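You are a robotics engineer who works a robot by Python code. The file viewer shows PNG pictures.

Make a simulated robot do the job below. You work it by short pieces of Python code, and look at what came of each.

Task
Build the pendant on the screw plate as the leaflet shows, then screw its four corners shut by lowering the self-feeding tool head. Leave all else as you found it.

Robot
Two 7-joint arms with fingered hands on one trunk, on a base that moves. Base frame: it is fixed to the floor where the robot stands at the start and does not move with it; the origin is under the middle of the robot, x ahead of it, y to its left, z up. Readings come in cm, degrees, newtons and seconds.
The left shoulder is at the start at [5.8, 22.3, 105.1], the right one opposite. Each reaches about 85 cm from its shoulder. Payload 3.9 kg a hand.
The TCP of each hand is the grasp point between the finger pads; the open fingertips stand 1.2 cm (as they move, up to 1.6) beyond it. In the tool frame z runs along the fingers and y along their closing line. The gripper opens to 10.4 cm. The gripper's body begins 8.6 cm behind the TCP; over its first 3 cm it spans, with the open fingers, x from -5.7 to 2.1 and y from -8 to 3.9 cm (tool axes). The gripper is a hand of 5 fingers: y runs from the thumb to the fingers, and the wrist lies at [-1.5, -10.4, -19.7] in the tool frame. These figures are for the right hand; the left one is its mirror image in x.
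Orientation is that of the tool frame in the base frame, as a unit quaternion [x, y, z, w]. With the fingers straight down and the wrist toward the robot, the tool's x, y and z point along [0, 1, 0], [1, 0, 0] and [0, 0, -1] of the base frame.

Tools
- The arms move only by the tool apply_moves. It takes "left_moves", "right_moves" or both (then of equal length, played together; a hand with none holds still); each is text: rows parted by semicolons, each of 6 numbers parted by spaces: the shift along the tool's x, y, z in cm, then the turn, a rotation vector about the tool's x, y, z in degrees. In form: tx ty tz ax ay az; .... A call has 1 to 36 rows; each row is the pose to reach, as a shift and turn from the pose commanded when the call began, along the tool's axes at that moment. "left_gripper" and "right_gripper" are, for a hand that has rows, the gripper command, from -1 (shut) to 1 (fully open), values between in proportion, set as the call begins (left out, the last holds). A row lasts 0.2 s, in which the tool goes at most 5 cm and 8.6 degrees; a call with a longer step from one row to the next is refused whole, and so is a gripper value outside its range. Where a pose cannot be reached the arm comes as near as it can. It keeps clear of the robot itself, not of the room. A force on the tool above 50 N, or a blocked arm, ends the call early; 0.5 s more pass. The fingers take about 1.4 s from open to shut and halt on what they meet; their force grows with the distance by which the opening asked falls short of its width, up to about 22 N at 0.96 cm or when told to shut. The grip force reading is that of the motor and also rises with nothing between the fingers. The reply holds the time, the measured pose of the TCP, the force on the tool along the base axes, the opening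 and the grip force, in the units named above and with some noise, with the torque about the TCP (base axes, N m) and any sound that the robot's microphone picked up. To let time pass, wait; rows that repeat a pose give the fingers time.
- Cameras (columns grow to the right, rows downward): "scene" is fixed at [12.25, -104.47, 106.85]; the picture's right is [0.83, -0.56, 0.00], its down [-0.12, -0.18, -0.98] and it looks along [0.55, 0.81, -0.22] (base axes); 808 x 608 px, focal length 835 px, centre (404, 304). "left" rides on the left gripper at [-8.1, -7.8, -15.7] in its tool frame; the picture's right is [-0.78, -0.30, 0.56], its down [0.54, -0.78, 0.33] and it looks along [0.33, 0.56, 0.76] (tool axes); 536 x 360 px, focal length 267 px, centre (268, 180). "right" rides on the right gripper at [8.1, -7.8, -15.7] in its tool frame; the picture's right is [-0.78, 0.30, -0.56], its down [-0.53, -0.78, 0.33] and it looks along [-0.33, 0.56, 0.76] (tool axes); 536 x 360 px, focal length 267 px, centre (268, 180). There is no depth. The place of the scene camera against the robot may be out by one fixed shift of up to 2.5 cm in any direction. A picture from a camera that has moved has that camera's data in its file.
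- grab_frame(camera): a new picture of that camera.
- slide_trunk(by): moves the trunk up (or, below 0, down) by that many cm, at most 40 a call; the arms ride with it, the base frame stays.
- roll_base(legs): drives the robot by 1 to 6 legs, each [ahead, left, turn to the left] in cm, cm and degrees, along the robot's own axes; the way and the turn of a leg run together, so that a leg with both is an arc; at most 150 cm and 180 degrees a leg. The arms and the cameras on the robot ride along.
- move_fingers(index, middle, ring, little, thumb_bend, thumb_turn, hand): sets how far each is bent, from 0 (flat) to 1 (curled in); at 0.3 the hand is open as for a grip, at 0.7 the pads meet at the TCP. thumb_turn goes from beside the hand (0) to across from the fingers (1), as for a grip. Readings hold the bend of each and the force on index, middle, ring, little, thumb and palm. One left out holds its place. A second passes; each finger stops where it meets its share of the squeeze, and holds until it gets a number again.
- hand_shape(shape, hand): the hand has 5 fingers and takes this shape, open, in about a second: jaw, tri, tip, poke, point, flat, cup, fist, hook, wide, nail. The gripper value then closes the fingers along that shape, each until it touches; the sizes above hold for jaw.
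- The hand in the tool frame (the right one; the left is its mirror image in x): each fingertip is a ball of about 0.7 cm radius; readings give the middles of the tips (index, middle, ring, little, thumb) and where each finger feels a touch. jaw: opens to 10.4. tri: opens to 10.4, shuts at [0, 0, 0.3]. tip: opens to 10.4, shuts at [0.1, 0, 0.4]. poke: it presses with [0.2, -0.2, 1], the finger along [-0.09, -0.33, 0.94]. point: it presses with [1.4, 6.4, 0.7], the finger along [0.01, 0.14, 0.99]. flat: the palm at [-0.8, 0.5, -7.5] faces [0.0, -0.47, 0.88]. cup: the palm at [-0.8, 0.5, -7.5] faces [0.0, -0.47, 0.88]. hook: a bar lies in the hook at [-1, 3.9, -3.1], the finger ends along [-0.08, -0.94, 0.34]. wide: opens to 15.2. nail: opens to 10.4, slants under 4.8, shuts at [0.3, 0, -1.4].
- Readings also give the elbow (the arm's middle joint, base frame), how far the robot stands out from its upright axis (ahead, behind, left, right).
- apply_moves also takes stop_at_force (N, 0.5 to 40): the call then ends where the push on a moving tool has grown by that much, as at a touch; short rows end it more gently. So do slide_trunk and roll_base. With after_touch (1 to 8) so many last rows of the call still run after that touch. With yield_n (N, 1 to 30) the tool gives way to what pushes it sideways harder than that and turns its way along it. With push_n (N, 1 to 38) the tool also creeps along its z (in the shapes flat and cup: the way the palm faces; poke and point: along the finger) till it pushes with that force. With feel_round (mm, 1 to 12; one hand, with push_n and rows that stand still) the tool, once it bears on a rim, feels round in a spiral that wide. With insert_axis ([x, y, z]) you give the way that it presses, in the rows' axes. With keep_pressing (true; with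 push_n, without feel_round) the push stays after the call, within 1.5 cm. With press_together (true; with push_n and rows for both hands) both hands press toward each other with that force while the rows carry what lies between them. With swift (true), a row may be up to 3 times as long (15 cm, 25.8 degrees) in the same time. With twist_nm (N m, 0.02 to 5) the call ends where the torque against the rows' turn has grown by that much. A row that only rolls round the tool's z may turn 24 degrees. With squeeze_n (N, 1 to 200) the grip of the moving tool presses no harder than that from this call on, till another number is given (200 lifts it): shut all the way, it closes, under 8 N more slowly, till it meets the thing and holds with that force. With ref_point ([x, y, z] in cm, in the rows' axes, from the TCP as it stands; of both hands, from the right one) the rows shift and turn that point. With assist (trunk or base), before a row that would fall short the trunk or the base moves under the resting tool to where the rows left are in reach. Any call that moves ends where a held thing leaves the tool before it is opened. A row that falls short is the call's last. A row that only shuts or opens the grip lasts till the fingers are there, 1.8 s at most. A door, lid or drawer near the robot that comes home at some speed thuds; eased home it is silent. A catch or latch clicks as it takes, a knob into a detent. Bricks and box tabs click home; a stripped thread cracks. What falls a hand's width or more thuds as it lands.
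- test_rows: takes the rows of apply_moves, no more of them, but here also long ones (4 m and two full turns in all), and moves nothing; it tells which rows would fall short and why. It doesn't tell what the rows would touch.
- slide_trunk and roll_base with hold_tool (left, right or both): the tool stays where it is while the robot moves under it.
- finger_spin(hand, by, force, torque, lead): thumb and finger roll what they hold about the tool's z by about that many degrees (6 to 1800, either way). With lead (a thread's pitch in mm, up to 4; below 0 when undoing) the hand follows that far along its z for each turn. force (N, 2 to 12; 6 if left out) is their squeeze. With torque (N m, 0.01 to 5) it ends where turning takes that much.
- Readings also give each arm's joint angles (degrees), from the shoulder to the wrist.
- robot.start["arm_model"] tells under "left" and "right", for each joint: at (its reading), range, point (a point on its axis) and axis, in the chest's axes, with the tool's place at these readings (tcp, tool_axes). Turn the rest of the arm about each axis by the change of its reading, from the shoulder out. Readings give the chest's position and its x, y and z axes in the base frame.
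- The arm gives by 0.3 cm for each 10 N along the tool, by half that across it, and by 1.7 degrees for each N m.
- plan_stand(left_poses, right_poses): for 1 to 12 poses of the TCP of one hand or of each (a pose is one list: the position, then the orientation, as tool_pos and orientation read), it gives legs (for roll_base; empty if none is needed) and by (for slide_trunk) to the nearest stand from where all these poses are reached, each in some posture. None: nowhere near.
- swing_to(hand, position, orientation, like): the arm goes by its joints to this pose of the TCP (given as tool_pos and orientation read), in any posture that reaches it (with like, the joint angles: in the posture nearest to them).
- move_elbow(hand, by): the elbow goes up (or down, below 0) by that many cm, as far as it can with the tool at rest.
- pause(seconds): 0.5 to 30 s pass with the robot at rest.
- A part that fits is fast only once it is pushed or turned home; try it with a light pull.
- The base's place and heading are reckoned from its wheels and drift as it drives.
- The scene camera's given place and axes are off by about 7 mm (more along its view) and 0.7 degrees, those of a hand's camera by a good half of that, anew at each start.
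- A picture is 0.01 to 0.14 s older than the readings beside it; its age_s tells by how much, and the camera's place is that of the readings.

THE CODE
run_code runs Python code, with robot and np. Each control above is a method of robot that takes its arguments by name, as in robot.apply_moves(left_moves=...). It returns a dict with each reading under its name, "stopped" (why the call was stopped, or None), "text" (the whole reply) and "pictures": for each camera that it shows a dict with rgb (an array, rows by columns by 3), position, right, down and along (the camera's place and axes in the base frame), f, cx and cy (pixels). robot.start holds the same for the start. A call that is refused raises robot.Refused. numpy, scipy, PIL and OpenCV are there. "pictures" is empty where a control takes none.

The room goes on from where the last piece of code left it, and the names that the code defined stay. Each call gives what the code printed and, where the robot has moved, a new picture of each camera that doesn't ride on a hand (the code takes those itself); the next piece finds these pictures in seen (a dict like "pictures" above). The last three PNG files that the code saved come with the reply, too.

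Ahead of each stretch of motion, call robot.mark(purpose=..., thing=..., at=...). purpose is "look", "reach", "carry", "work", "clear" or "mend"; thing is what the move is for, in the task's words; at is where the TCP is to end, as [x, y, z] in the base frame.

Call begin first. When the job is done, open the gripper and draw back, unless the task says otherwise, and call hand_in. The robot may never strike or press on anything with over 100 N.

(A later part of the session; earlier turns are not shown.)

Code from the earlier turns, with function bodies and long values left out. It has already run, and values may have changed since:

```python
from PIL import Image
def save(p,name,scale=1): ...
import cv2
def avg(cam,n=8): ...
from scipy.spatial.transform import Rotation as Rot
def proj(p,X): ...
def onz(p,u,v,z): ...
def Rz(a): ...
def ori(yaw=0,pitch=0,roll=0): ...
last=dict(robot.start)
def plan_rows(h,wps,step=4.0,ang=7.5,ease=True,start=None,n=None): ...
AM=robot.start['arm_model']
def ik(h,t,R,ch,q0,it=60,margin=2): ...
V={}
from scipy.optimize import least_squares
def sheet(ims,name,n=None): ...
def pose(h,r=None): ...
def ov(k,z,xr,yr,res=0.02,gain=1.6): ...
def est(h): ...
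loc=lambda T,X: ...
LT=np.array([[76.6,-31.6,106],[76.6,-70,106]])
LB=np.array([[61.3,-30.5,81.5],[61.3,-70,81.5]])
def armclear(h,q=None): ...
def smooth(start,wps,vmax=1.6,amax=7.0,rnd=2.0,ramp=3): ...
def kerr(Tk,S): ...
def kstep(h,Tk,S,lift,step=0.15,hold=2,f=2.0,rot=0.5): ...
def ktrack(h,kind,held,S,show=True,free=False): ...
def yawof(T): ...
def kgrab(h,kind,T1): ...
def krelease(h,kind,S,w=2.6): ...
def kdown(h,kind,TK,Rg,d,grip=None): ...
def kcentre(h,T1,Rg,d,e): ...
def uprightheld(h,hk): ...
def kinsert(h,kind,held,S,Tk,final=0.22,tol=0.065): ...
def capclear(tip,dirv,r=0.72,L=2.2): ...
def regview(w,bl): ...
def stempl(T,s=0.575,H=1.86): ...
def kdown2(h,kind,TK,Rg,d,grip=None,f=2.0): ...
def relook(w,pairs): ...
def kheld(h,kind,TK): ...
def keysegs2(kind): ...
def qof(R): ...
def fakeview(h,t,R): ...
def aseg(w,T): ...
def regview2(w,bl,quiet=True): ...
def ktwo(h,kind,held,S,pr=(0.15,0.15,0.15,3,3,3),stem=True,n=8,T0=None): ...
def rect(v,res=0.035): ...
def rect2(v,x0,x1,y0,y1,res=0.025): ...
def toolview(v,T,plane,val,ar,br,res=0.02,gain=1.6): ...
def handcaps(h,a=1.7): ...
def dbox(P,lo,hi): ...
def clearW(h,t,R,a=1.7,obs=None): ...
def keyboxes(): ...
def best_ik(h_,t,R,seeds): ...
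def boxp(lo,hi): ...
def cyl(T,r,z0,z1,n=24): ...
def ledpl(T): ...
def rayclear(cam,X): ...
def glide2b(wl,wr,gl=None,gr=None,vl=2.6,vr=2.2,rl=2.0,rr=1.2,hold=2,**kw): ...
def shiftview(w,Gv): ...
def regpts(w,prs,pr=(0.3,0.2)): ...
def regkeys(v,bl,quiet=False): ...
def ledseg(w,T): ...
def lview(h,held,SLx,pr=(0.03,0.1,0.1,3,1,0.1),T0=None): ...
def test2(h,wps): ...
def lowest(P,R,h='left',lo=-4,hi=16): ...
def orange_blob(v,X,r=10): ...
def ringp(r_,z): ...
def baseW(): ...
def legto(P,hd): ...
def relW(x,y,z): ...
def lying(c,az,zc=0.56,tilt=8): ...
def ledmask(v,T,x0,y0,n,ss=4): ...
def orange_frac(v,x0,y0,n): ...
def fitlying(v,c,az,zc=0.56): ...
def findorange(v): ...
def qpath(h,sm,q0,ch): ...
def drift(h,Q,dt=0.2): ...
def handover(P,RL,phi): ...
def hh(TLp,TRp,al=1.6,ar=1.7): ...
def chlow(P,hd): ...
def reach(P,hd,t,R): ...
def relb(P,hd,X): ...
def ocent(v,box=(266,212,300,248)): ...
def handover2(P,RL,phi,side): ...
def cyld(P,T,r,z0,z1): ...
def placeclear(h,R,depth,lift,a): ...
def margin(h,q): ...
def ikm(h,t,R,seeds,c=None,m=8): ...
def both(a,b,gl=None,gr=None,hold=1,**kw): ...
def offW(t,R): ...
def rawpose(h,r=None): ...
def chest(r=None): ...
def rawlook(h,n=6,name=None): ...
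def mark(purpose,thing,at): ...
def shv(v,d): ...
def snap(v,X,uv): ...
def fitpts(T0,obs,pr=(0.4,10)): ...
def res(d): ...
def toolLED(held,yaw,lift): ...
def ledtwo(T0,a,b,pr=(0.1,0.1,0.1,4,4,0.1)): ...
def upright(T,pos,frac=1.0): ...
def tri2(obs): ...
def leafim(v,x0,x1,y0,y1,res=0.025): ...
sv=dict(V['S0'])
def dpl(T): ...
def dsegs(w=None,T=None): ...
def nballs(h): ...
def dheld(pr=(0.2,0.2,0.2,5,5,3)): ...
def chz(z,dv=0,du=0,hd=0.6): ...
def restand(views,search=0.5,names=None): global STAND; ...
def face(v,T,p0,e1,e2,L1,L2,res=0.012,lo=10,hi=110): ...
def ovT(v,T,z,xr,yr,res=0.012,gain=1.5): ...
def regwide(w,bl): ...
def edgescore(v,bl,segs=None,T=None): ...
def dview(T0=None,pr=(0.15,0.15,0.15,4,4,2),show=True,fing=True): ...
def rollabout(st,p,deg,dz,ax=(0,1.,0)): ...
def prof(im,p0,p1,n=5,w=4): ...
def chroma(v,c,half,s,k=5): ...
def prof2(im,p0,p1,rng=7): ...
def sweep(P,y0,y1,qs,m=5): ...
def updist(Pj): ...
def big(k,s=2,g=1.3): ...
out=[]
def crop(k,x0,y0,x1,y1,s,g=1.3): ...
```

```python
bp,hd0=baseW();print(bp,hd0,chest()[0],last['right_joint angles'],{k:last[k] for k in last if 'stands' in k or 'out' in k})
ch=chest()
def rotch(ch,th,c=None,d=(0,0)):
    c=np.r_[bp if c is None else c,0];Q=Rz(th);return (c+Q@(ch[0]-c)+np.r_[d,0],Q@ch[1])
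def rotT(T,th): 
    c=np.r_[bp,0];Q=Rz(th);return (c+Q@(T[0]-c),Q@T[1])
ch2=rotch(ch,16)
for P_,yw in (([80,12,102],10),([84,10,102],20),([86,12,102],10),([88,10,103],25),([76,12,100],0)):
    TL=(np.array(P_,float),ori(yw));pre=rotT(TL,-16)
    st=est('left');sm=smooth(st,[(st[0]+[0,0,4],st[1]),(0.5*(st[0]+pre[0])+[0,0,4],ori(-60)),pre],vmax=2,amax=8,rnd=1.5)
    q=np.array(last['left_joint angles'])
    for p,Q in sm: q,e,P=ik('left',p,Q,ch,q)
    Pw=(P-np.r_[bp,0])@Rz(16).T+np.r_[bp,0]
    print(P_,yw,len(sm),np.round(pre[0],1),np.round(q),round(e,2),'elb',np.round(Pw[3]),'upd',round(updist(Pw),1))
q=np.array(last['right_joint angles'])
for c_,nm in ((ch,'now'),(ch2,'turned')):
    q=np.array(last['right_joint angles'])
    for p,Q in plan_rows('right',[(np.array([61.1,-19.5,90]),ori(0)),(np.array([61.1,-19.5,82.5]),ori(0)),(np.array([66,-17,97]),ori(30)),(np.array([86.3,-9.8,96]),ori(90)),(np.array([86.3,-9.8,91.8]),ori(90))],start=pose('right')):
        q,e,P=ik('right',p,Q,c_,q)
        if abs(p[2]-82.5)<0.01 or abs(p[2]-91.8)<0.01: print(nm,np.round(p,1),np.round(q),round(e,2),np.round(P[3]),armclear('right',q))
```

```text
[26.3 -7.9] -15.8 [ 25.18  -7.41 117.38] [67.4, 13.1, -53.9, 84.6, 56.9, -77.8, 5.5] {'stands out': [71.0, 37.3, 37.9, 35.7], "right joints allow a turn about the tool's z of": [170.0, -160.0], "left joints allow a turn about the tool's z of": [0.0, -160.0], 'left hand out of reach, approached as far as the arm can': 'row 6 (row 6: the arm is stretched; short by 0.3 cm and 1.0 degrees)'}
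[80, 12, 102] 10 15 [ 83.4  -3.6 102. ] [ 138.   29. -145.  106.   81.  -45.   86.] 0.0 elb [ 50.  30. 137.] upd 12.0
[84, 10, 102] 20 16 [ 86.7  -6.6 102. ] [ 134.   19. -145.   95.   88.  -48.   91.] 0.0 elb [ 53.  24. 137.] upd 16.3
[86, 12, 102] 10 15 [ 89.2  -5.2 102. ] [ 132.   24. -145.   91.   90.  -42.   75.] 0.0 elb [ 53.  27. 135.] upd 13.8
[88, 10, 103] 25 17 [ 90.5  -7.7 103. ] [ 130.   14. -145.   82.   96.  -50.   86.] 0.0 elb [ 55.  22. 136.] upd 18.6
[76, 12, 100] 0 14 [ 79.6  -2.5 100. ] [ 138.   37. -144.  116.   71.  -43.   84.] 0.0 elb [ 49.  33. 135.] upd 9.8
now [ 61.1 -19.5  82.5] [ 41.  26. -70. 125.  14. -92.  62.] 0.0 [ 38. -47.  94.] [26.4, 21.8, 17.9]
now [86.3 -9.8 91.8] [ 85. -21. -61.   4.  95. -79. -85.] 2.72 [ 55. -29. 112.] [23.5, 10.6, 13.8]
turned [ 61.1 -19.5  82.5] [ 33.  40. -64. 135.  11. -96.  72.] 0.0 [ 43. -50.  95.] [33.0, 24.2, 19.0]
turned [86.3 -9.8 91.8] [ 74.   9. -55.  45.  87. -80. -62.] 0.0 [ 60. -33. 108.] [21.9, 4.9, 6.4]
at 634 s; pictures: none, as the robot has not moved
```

```python
def family(h,t,R,c,n=60,margin=3,seed=0):
    rs=np.random.RandomState(seed);lo,hi=np.array(AM[h]['range']).T;out=[]
    for i in range(n):
        q,e,P=ik(h,t,R,c,lo+(hi-lo)*rs.rand(7),it=80,margin=margin)
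        if e<0.05 and all(np.abs(q-o[0]).max()>12 for o in out): out.append((q,P))
    return sorted(out,key=lambda o:(np.sign(o[0][5]),o[1][3][2]))
def leafclear(P):
    a,b=np.meshgrid(np.linspace(0,1,30),np.linspace(0,1,25));Lf=(LB[0]+(LT[0]-LB[0])*a[...,None]+(LT[1]-LT[0])*b[...,None]).reshape(-1,3)
    s=np.linspace(0,1,15)[:,None];return [round(float(np.linalg.norm((P[i]*(1-s)+P[j]*s)[:,None]-Lf[None],axis=-1).min()),1) for i,j in ((1,3),(3,5),(5,6))]
for d in ((0,0),(0,5)):
    c_=rotch(ch,16,d=d);print(d)
    for q,P in family('right',np.array([86.3,-9.8,92]),ori(90),c_):
        if q[5]<0: print(np.round(q),np.round(P[3]),np.round(P[5]),leafclear(P))
print('left at handle')
Rg=Rz(-9.2)@Rot.from_rotvec([28,0,0],degrees=True).as_matrix()@ori(-90);print(Rg)
for q,P in family('left',np.array([77,33.7,82.5]),Rg,rotch(ch,16)): print(np.round(q),np.round(P[3]),np.round(P[5]),round(updist(P),1))
```

```text
(0, 0)
[  66.  -17.   18.   45.   14. -103.  -80.] [ 58. -21. 105.] [ 88. -20. 112.] [18.2, 11.5, 16.9]
[ 69.   2. -32.  45.  66. -89. -64.] [ 60. -30. 106.] [ 88. -20. 112.] [14.2, 7.5, 16.9]
[ 74.   8. -52.  45.  84. -82. -62.] [ 60. -33. 108.] [ 88. -20. 112.] [14.8, 6.9, 16.9]
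[ 100.    8. -127.   45.  161.  -58.  -78.] [ 62. -33. 120.] [ 88. -20. 112.] [20.8, 11.2, 16.9]
(0, 5)
[  65.  -11.   14.   48.   20. -107.  -81.] [ 59. -19. 104.] [ 88. -20. 112.] [18.6, 12.1, 16.9]
[  66.  -15.   26.   48.    7. -108.  -86.] [ 58. -17. 105.] [ 88. -20. 112.] [20.5, 12.9, 16.9]
[ 70.  11. -42.  48.  78. -88. -65.] [ 60. -30. 106.] [ 88. -20. 112.] [14.7, 7.7, 16.9]
[ 77.  17. -64.  48.  98. -79. -65.] [ 60. -32. 110.] [ 88. -20. 112.] [16.0, 7.6, 16.9]
[ 101.   14. -128.   48.  161.  -59.  -82.] [ 61. -31. 121.] [ 88. -20. 112.] [21.5, 11.7, 16.9]
left at handle
[[ 0.99 -0.14  0.08]
 [-0.16 -0.87  0.46]
 [ 0.   -0.47 -0.88]]
[  46.   36.  -21.   68.   50. -105.  -95.] [49. 33. 99.] [ 78.  33. 105.] 7.1
[  61.   -8.   59.   68.  -46. -107. -146.] [ 57.  12. 101.] [ 78.  33. 105.] 18.2
[ 52.  43. -38.  68.  64. -97. -90.] [ 48.  36. 102.] [ 78.  33. 105.] 4.9
[  69.  -11.   72.   68.  -59. -100. -152.] [ 59.  10. 105.] [ 78.  33. 105.] 18.6
[ 57.  47. -51.  68.  73. -91. -87.] [ 48.  38. 105.] [ 78.  33. 105.] 3.7
[ 65.  50. -66.  68.  82. -85. -86.] [ 49.  39. 108.] [ 78.  33. 105.] 2.9
[  47.   37.  -24.   68. -126.  103.   87.] [ 49.  34. 100.] [ 78.  33. 105.] 6.6
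[ 59.  -7.  55.  68. 138. 109.  36.] [ 57.  13. 100.] [ 78.  33. 105.] 17.9
[ 65. -10.  67.  68. 126. 103.  30.] [ 58.  11. 103.] [ 78.  33. 105.] 18.5
[  54.   45.  -43.   68. -112.   95.   92.] [ 48.  37. 103.] [ 78.  33. 105.] 4.3
[ 74. -12.  83.  68. 111.  94.  26.] [ 60.  10. 107.] [ 78.  33. 105.] 18.9
[ 72.  52. -78.  68. -91.  80.  94.] [ 49.  39. 110.] [ 78.  33. 105.] 2.5
[  93.   50. -115.   68.  -70.   66.   92.] [ 51.  39. 116.] [ 78.  33. 105.] 2.7
[ 93.  -9. 116.  68.  83.  75.  23.] [ 61.  11. 117.] [ 78.  33. 105.] 19.0
[103.  -2. 137.  68.  62.  62.  27.] [ 61.  15. 122.] [ 78.  33. 105.] 18.3
at 634 s; pictures: none, as the robot has not moved
```

```python
path=[(np.array([61.1,-19.5,82.5]),ori(0)),(np.array([62,-19,90]),ori(5)),(np.array([68,-16,97]),ori(40)),(np.array([86.3,-9.8,96]),ori(90)),(np.array([86.3,-9.8,91.8]),ori(90))]
for d,th in (((0,0),16),((0,4),16),((0,0),20)):
  c_=rotch(ch,th,d=d);print(d,th)
  for q0,P in family('right',np.array([61.1,-19.5,90]),ori(0),c_):
    if q0[5]>0: continue
    q=q0.copy();mn=99;em=0;lf=99
    for p,Q in plan_rows('right',path,2,5,start=(np.array([61.1,-19.5,90]),ori(0))):
        q,e,Pj=ik('right',p,Q,c_,q);mn=min(mn,*leafclear(Pj));em=max(em,e);lf=min(lf,clearW('right',p,Q,3.5,{})['leaf'][0])
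    print(np.round(q0),np.round(P[3]),'->',np.round(q),np.round(Pj[3]),mn,round(em,2),lf)
```

```text
(0, 0) 16
(0, 4) 16
(0, 0) 20
at 634 s; pictures: none, as the robot has not moved
```

```python
path=[(np.array([62,-19,86]),ori(3)),(np.array([66,-17.5,92]),ori(25)),(np.array([72,-15,96]),ori(50)),(np.array([86.3,-9.8,96]),ori(90)),(np.array([86.3,-9.8,91.8]),ori(90))]
for d,th in (((0,0),16),((0,4),16),((0,0),12),((0,5),12)):
  c_=rotch(ch,th,d=d);print(d,th)
  for q0,P in family('right',np.array([61.1,-19.5,82.3]),ori(0),c_,n=100):
    if q0[5]>0: continue
    q=q0.copy();mn=99;em=0;lf=99
    for p,Q in plan_rows('right',path,2,5,start=(np.array([61.1,-19.5,82.3]),ori(0))):
        q,e,Pj=ik('right',p,Q,c_,q);mn=min(mn,*leafclear(Pj));em=max(em,e);lf=min(lf,clearW('right',p,Q,3.5,{})['leaf'][0])
    print(np.round(q0),np.round(P[3]),'->',np.round(q),np.round(Pj[3]),mn,round(em,2),lf)
```

```text
(0, 0) 16
[ -6.  -5. -18. 135. -16. -92.  10.] [ 26. -27.  85.] -> [ 66.  -4. -15.  45.  48. -95. -68.] [ 59. -27. 104.] 8.8 0.02 6.39
[ -9. -18. -12. 135. -21. -87.  -4.] [ 25. -19.  87.] -> [ 66.  -3. -16.  45.  49. -95. -68.] [ 59. -27. 104.] 8.7 1.03 6.39
[ 20.  33. -49. 135.   4. -97.  58.] [ 39. -47.  91.] -> [ 71.   6. -44.  45.  77. -85. -63.] [ 60. -32. 107.] 7.0 0.02 6.39
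[ 42.  43. -74. 135.  13. -94.  79.] [ 46. -51.  98.] -> [ 77.  10. -62.  45.  94. -77. -62.] [ 61. -34. 109.] 6.9 0.02 6.39
[  80.   41. -114.  135.   23.  -84.  108.] [ 54. -50. 111.] -> [ 88.  12. -92.  45. 123. -66. -66.] [ 61. -35. 115.] 8.4 0.02 6.39
[ 102.   27. -139.  135.   27.  -74.  131.] [ 59. -43. 121.] -> [  92.   12. -103.   45.  134.  -63.  -69.] [ 62. -35. 116.] 9.2 0.02 6.39
(0, 4) 16
[ -6.  -1. -11. 137.  -9. -92.   7.] [ 26. -25.  85.] -> [ 65.   1. -16.  48.  52. -98. -70.] [ 59. -26. 104.] 9.3 0.02 6.39
[ -2.  15. -20. 137.  -2. -94.  25.] [ 29. -34.  85.] -> [ 66.   4. -23.  48.  59. -95. -68.] [ 59. -27. 104.] 8.7 0.02 6.39
[ -8. -17.  -3. 137. -14. -89. -10.] [ 25. -16.  86.] -> [ 65.   1. -16.  48.  52. -98. -70.] [ 59. -26. 104.] 9.3 0.02 6.39
[ 25.  46. -54. 137.  12. -90.  66.] [ 39. -48.  96.] -> [ 73.  13. -51.  48.  86. -83. -64.] [ 60. -32. 108.] 7.3 0.02 6.39
[ 40.  51. -71. 137.  15. -88.  77.] [ 43. -50. 100.] -> [ 76.  15. -62.  48.  96. -79. -64.] [ 60. -33. 109.] 7.3 0.02 6.39
[  81.   50. -117.  137.   20.  -79.  104.] [ 51. -50. 112.] -> [ 89.  18. -95.  48. 126. -67. -69.] [ 61. -34. 115.] 8.9 0.02 6.39
[ 104.   35. -144.  137.   21.  -70.  128.] [ 57. -43. 122.] -> [  92.   17. -105.   48.  136.  -64.  -72.] [ 61. -33. 117.] 9.7 0.02 6.39
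(0, 0) 12
[ -3.  -5. -22. 132. -16. -92.  10.] [ 26. -27.  85.] -> [ 70.  -9. -14.  35.  46. -93. -73.] [ 58. -26. 107.] 9.6 0.02 6.39
[ -8. -18. -15. 132. -21. -87.  -5.] [ 25. -19.  86.] -> [ 70.  -9. -14.  35.  46. -93. -73.] [ 58. -26. 107.] 9.5 0.63 6.39
[ 20.  28. -49. 132.   4. -97.  52.] [ 37. -45.  89.] -> [ 74.  -2. -42.  35.  74. -85. -68.] [ 59. -30. 109.] 8.2 0.02 6.39
[ 43.  39. -74. 132.  14. -93.  76.] [ 44. -50.  97.] -> [ 79.   2. -62.  35.  94. -78. -68.] [ 60. -31. 111.] 8.2 0.02 6.39
[  83.   36. -117.  132.   25.  -81.  108.] [ 54. -49. 112.] -> [ 88.   4. -93.  35. 125. -69. -71.] [ 60. -32. 114.] 9.2 0.02 6.39
[ 101.   25. -136.  132.   28.  -72.  126.] [ 57. -44. 120.] -> [  90.    3. -101.   35.  133.  -67.  -73.] [ 60. -32. 116.] 9.6 0.02 6.39
(0, 5) 12
[ -3.   0. -13. 135.  -6. -92.   7.] [ 26. -25.  85.] -> [ 69.  -3. -16.  39.  50. -96. -74.] [ 58. -25. 106.] 10.1 0.02 6.39
[  1.  14. -21. 135.  -0. -93.  22.] [ 28. -33.  85.] -> [ 70.  -1. -25.  39.  59. -93. -72.] [ 58. -26. 106.] 9.5 0.02 6.39
[ -6. -18.  -4. 135. -13. -89. -12.] [ 26. -15.  86.] -> [ 69.  -3. -16.  39.  50. -96. -74.] [ 58. -25. 106.] 10.1 0.02 6.39
[ 19.  39. -45. 135.  11. -90.  53.] [ 35. -45.  92.] -> [ 74.   5. -45.  39.  80. -86. -70.] [ 59. -29. 108.] 8.7 0.02 6.39
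[ 41.  49. -70. 135.  17. -86.  73.] [ 41. -50. 100.] -> [ 78.   8. -62.  39.  96. -80. -69.] [ 59. -30. 110.] 8.6 0.02 6.39
[  77.   49. -110.  135.   21.  -77.   97.] [ 48. -50. 110.] -> [ 87.  10. -89.  39. 122. -71. -72.] [ 60. -31. 114.] 9.5 0.02 6.39
[ 106.   32. -144.  135.   22.  -66.  126.] [ 54. -43. 122.] -> [  91.   10. -103.   39.  136.  -68.  -76.] [ 60. -31. 116.] 10.1 0.02 6.39
at 634 s; pictures: none, as the robot has not moved
```

```python
s0=dict(sv);s0['rgb']=robot.start['pictures']['scene']['rgb'];save(s0,'z.png',2)
out=[]
for k,v in V.items():
    n=0
    for X in ([54,38,100],[58,35,120],[90,32,100],[90,30,115],[90,25,130]):
        X=np.array(X,float)
        if (X-v['position'])@v['along']>5:
            u=proj(v,X)
            if 0<u[0]<536 and 0<u[1]<360: n+=1
    if n>=2: out.append((k,n))
print(out)
```

```text
[('R3', 2), ('L0', 2), ('L1', 4), ('L2', 2), ('L3', 2), ('S0', 4), ('S38', 4), ('S40', 4), ('S44', 4), ('S61', 4), ('S63', 4), ('S65', 4), ('S72', 4), ('S85', 4), ('S93', 4), ('S98', 4), ('S101', 4), ('S104', 4), ('S112', 4), ('S117', 4), ('S127', 4), ('S142', 4), ('S150', 4), ('S154', 4), ('S158', 4), ('S199', 4), ('R227', 2), ('R229', 2), ('R231', 2), ('R233', 2), ('S265', 4), ('S297', 4), ('R314', 5), ('R316', 5), ('R319', 4), ('R321', 4), ('R323', 4), ('R325', 4), ('R326', 4)]
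at 634 s; pictures: z.png
```

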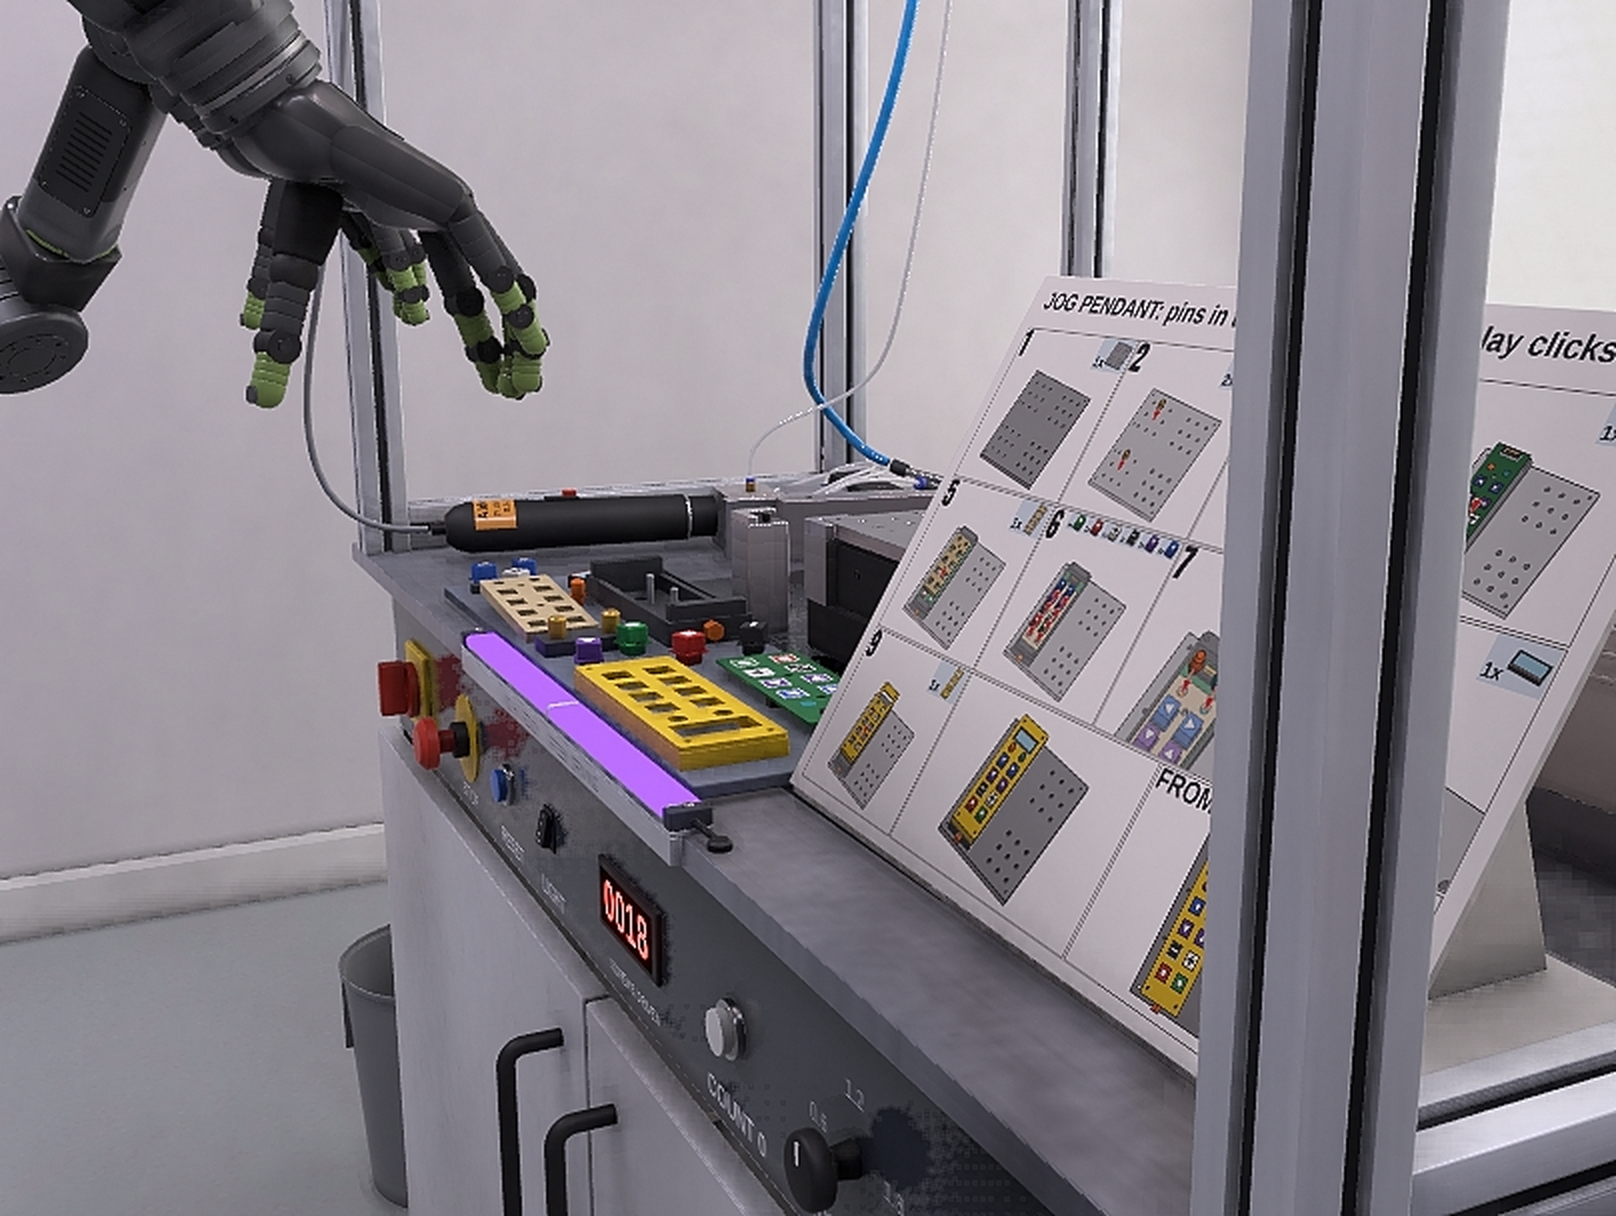

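```python
def ray(v,uv):
    d=v['along']+v['right']*(uv[0]-v['cx'])/v['f']+v['down']*(uv[1]-v['cy'])/v['f'];return v['position'],d/np.linalg.norm(d)
def onplane(v,uv,w,a,b):
    o,d=ray(v,uv);o2,d1=ray(w,a);_,d2=ray(w,b);n=np.cross(d1,d2);return o+d*((o2-o)@n)/(d@n)
def tri(obs):
    A=np.zeros((3,3));b=np.zeros(3)
    for v,uv in obs:
        v=V[v] if isinstance(v,str) else v
        o,d=ray(v,uv);M=np.eye(3)-np.outer(d,d);A+=M;b+=M@o
    X=np.linalg.solve(A,b)
    s=least_squares(lambda X:np.ravel([proj(V[v] if isinstance(v,str) else v,X)-uv for v,uv in obs]),X);return s.x,np.round(s.fun,1)
print('anchor',onplane(V['R3'],(245,-35),sv,(440,80),(455,0)))
for uv in ((0,153),(100,102),(177,33)): print('blue',onplane(V['R3'],uv,sv,(440,80),(455,0)))
for uv in ((0,203),(128,105)): print('white',onplane(V['R3'],uv,sv,(462,100),(474,0)))
print('back clip',tri([('R3',(274.3,104.5)),('R314',(375.5,318.5))]))
print('nose tip',tri([('L1',(269.5,33.5)),('L315',(113.5,41.5))]))
print('fit',tri([('L1',(281.5,120.5)),('L0',(250,90)),('L315',(99,180)),(sv,(375,244))]))
print('hole1',tri([('L1',(298.5,100)),('L0',(270.3,66.2)),('L315',(124.7,146))]))
print('hole2',tri([('L1',(294,48.6)),('L0',(268,11)),('L315',(129.3,63.3))]))
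print('bore',tri([('L1',(322.3,52)),('L0',(299.5,13.5)),('L315',(169.7,69.5))]))
print('blue sleeve',tri([('L1',(252,83)),('L0',(223,52.5)),('L315',(76,116.5))]))
print('red',tri([('L1',(269.3,184.5)),(sv,(284.5,246))]))
print('rear',tri([('L1',(277.8,236.5)),(sv,(223,265.5))]))
print(V['L53']['position'],V['L35']['position'],V['R335']['position'])
sheet([crop('L53',0,130,120,260,7),crop('L35',130,70,250,200,7)],'z.png');Image.fromarray(crop('R335',160,0,380,130,7)).save('z2.png')
```

```text
anchor [119.95  26.76 213.82]
blue [ 99.92  33.47 104.72]
blue [ 98.55  21.44 127.27]
blue [106.    21.96 160.6 ]
white [99.92 25.43 95.32]
white [ 98.92  15.4  130.25]
back clip (array([151.18,  -9.55, 180.66]), array([ 0. ,  0.3,  0.3, -0. ]))
nose tip (array([123.87,  27.56,  82.63]), array([ 0. ,  0.2,  0. , -0.1]))
fit (array([87.23, 29.8 , 85.6 ]), array([ 0. , -0.1,  0.5,  0.5, -0.2,  0.2,  0.5, -0.3]))
hole1 (array([90.34, 24.52, 85.24]), array([ 0.1, -0. , -0.1,  0.1, -0. , -0.1]))
hole2 (array([107.29,  21.54,  85.16]), array([-0.1, -0.2,  0.1, -0. ,  0. ,  0.2]))
bore (array([103.21,  15.83,  82.33]), array([-0.1,  0.2,  0.4,  0.3, -0.2, -0.4]))
blue sleeve (array([104.93,  35.33,  85.51]), array([ 0.6,  0.3, -0.1,  0.8, -0.3, -0.8]))
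red (array([72.85, 36.5 , 85.35]), array([ 0.1,  0.4,  0.3, -0.2]))
rear (array([62.29, 38.57, 82.4 ]), array([-0. , -0.1, -0.1,  0. ]))
[ 78.03   3.85 111.28] [ 62.12  -2.74 112.34] [ 75.56 -13.03 111.43]
at 634 s; pictures: z.png, z2.png
```

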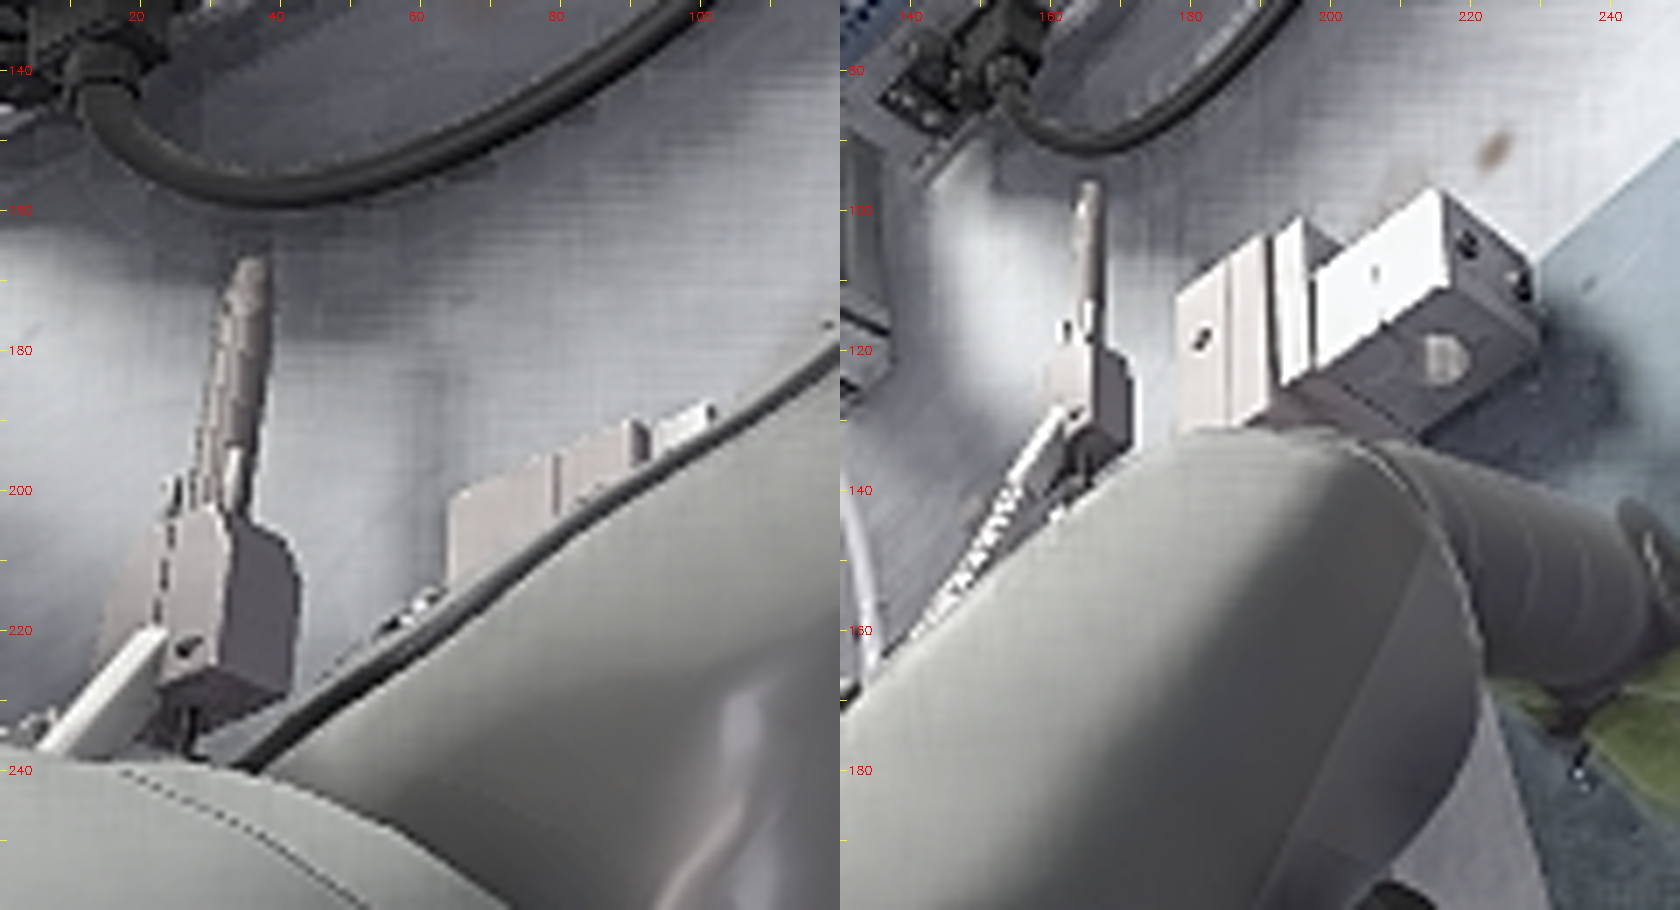

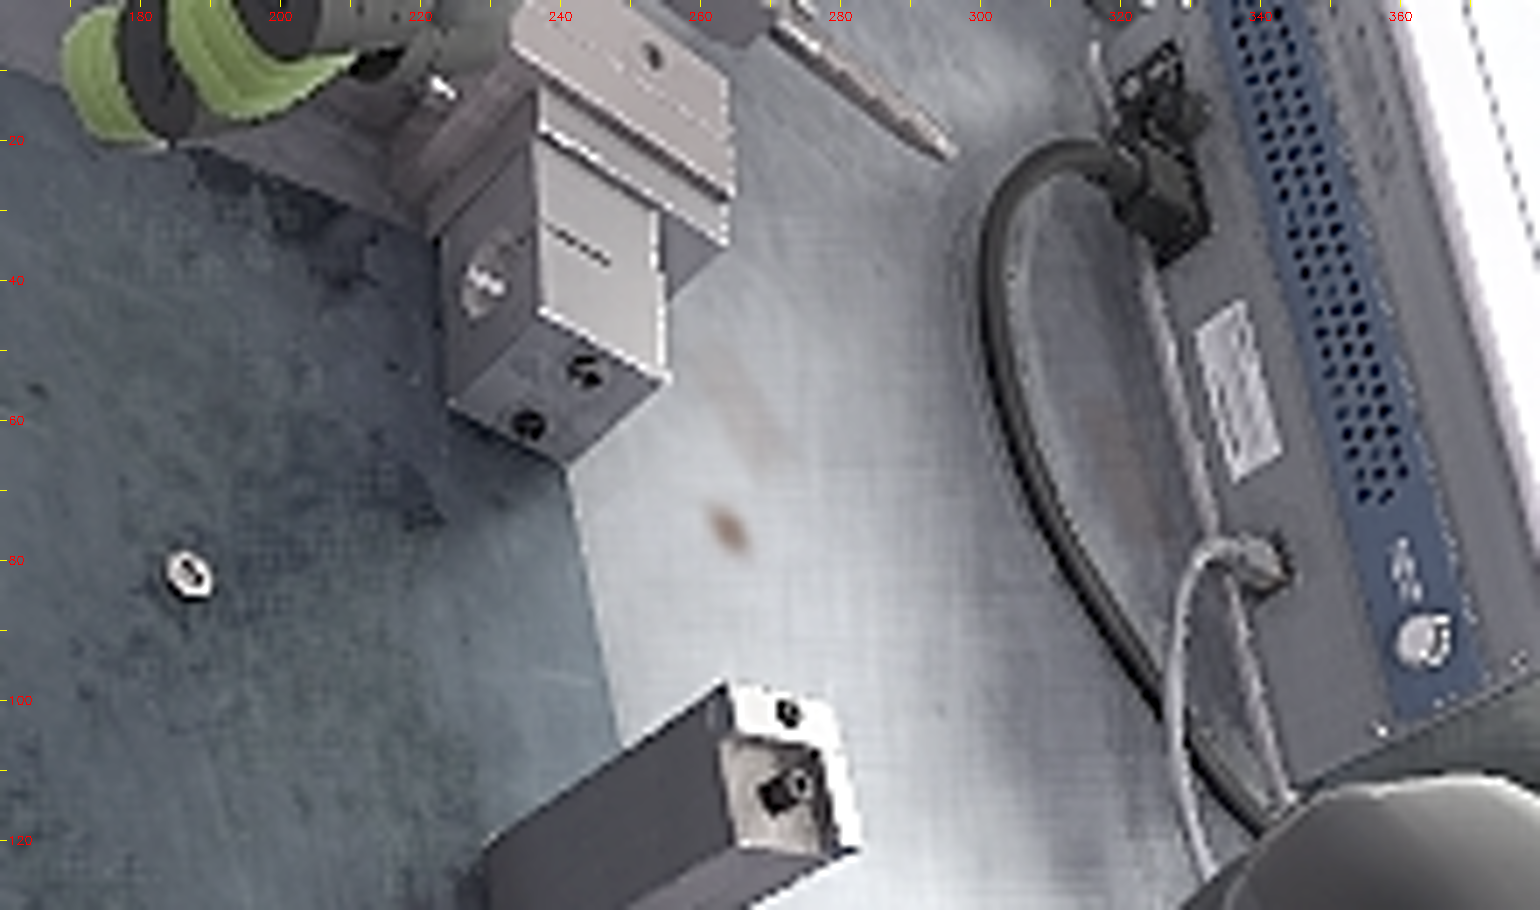

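```python
nose=np.array([123.87,27.56,82.55]);rear=np.array([62.29,38.57,82.45]);ax=(nose-rear)/np.linalg.norm(nose-rear);azT=np.degrees(np.arctan2(ax[1],ax[0]));print(azT,np.linalg.norm(nose-rear))
TH=(nose.copy(),Rz(azT))   # origin at nose tip, x toward nose
for nm,X in (('fit',[87.23,29.8,85.6]),('h1',[90.34,24.52,85.24]),('h2',[107.29,21.54,85.16]),('bore',[103.21,15.83,82.33]),('sleeve',[104.93,35.33,85.51]),('red',[72.85,36.5,85.35])): print(nm,loc(TH,np.array(X)))
X,e=tri([('L1',(275,146.3)),('L0',(244.5,119.5)),(sv,(343,248))]);print('ring top',X,loc(TH,X),e)
for nm,a_,b_ in (('blkA',(266,120.5),(234,92)),('blkB',(266.5,136),(234.5,110)),('sideRear',(296.5,127),(266.5,101)),('slideRearR',(303.5,107.5),(275.7,74.5)),('slideFarL',(290.5,44),(264.5,6.5))):
    X=onz(V['L1'],a_,85.2);print(nm,loc(TH,X),loc(TH,onz(V['L0'],b_,85.2)))
for nm,uv,z in (('mnt far',(170,40.5),84.6),('mnt nearR',(170.5,55),84.6),('mnt nearL',(149,68),84.6),('mnt farL',(149.5,54),84.6),('pl far',(148,45),85.2),('pl near',(148.3,68.5),85.2),('slide far',(126,57),85.2)):
    print(nm,loc(TH,onz(V['L315'],uv,z)))
print('mnt corners',[loc(TH,tri([('L315',a_),('R335',b_)])[0]) for a_,b_ in (((170,40.5),(255.3,54)),((170.5,55),(237.2,44.5)),((187,69),(224,57.5)))])
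for k in ('L53','L35','R335'): print(k,proj(V[k],nose))
print('upright',[onz(sv,uv,80) for uv in ((183,277),(195,277),(205,275),(176,271))],[onz(sv,uv,80) for uv in ((205,274),(222,273))])
```

```text
-10.136908219355321 62.556586383849314
fit [-36.46  -4.24   3.05]
h1 [-32.47  -8.89   2.69]
h2 [-15.26  -8.84   2.61]
bore [-18.27 -15.18  -0.22]
sleeve [-20.01   4.32   2.96]
red [-51.8   -0.18   2.8 ]
ring top [82.33 33.18 84.62] [-41.88  -1.78   2.07] [ 0.7 -1.  -1.  -0.  -0.6  0.6]
Traceback (most recent call last):
  File "code400", line 6, in <module>
    X=onz(V['L1'],a_,85.2);print(nm,loc(TH,X),loc(TH,onz(V['L0'],b_,85.2)))
TypeError: onz() missing 1 required positional argument: 'z'
at 634 s; pictures: none, as the robot has not moved
```

```python
sheet([ov('L1',80,(50,130),(10,55),res=0.08,gain=1.2),ov('L1',84.5,(50,130),(10,55),res=0.08,gain=1.2),ov('L0',84.5,(50,130),(10,55),res=0.08,gain=1.2)],'z.png')
sheet([big(k,1.5,1.0) for k in ('L2','L3','R321','R323','R325','R326')],'z2.png',2)
```

```text
at 634 s; pictures: z.png, z2.png
```

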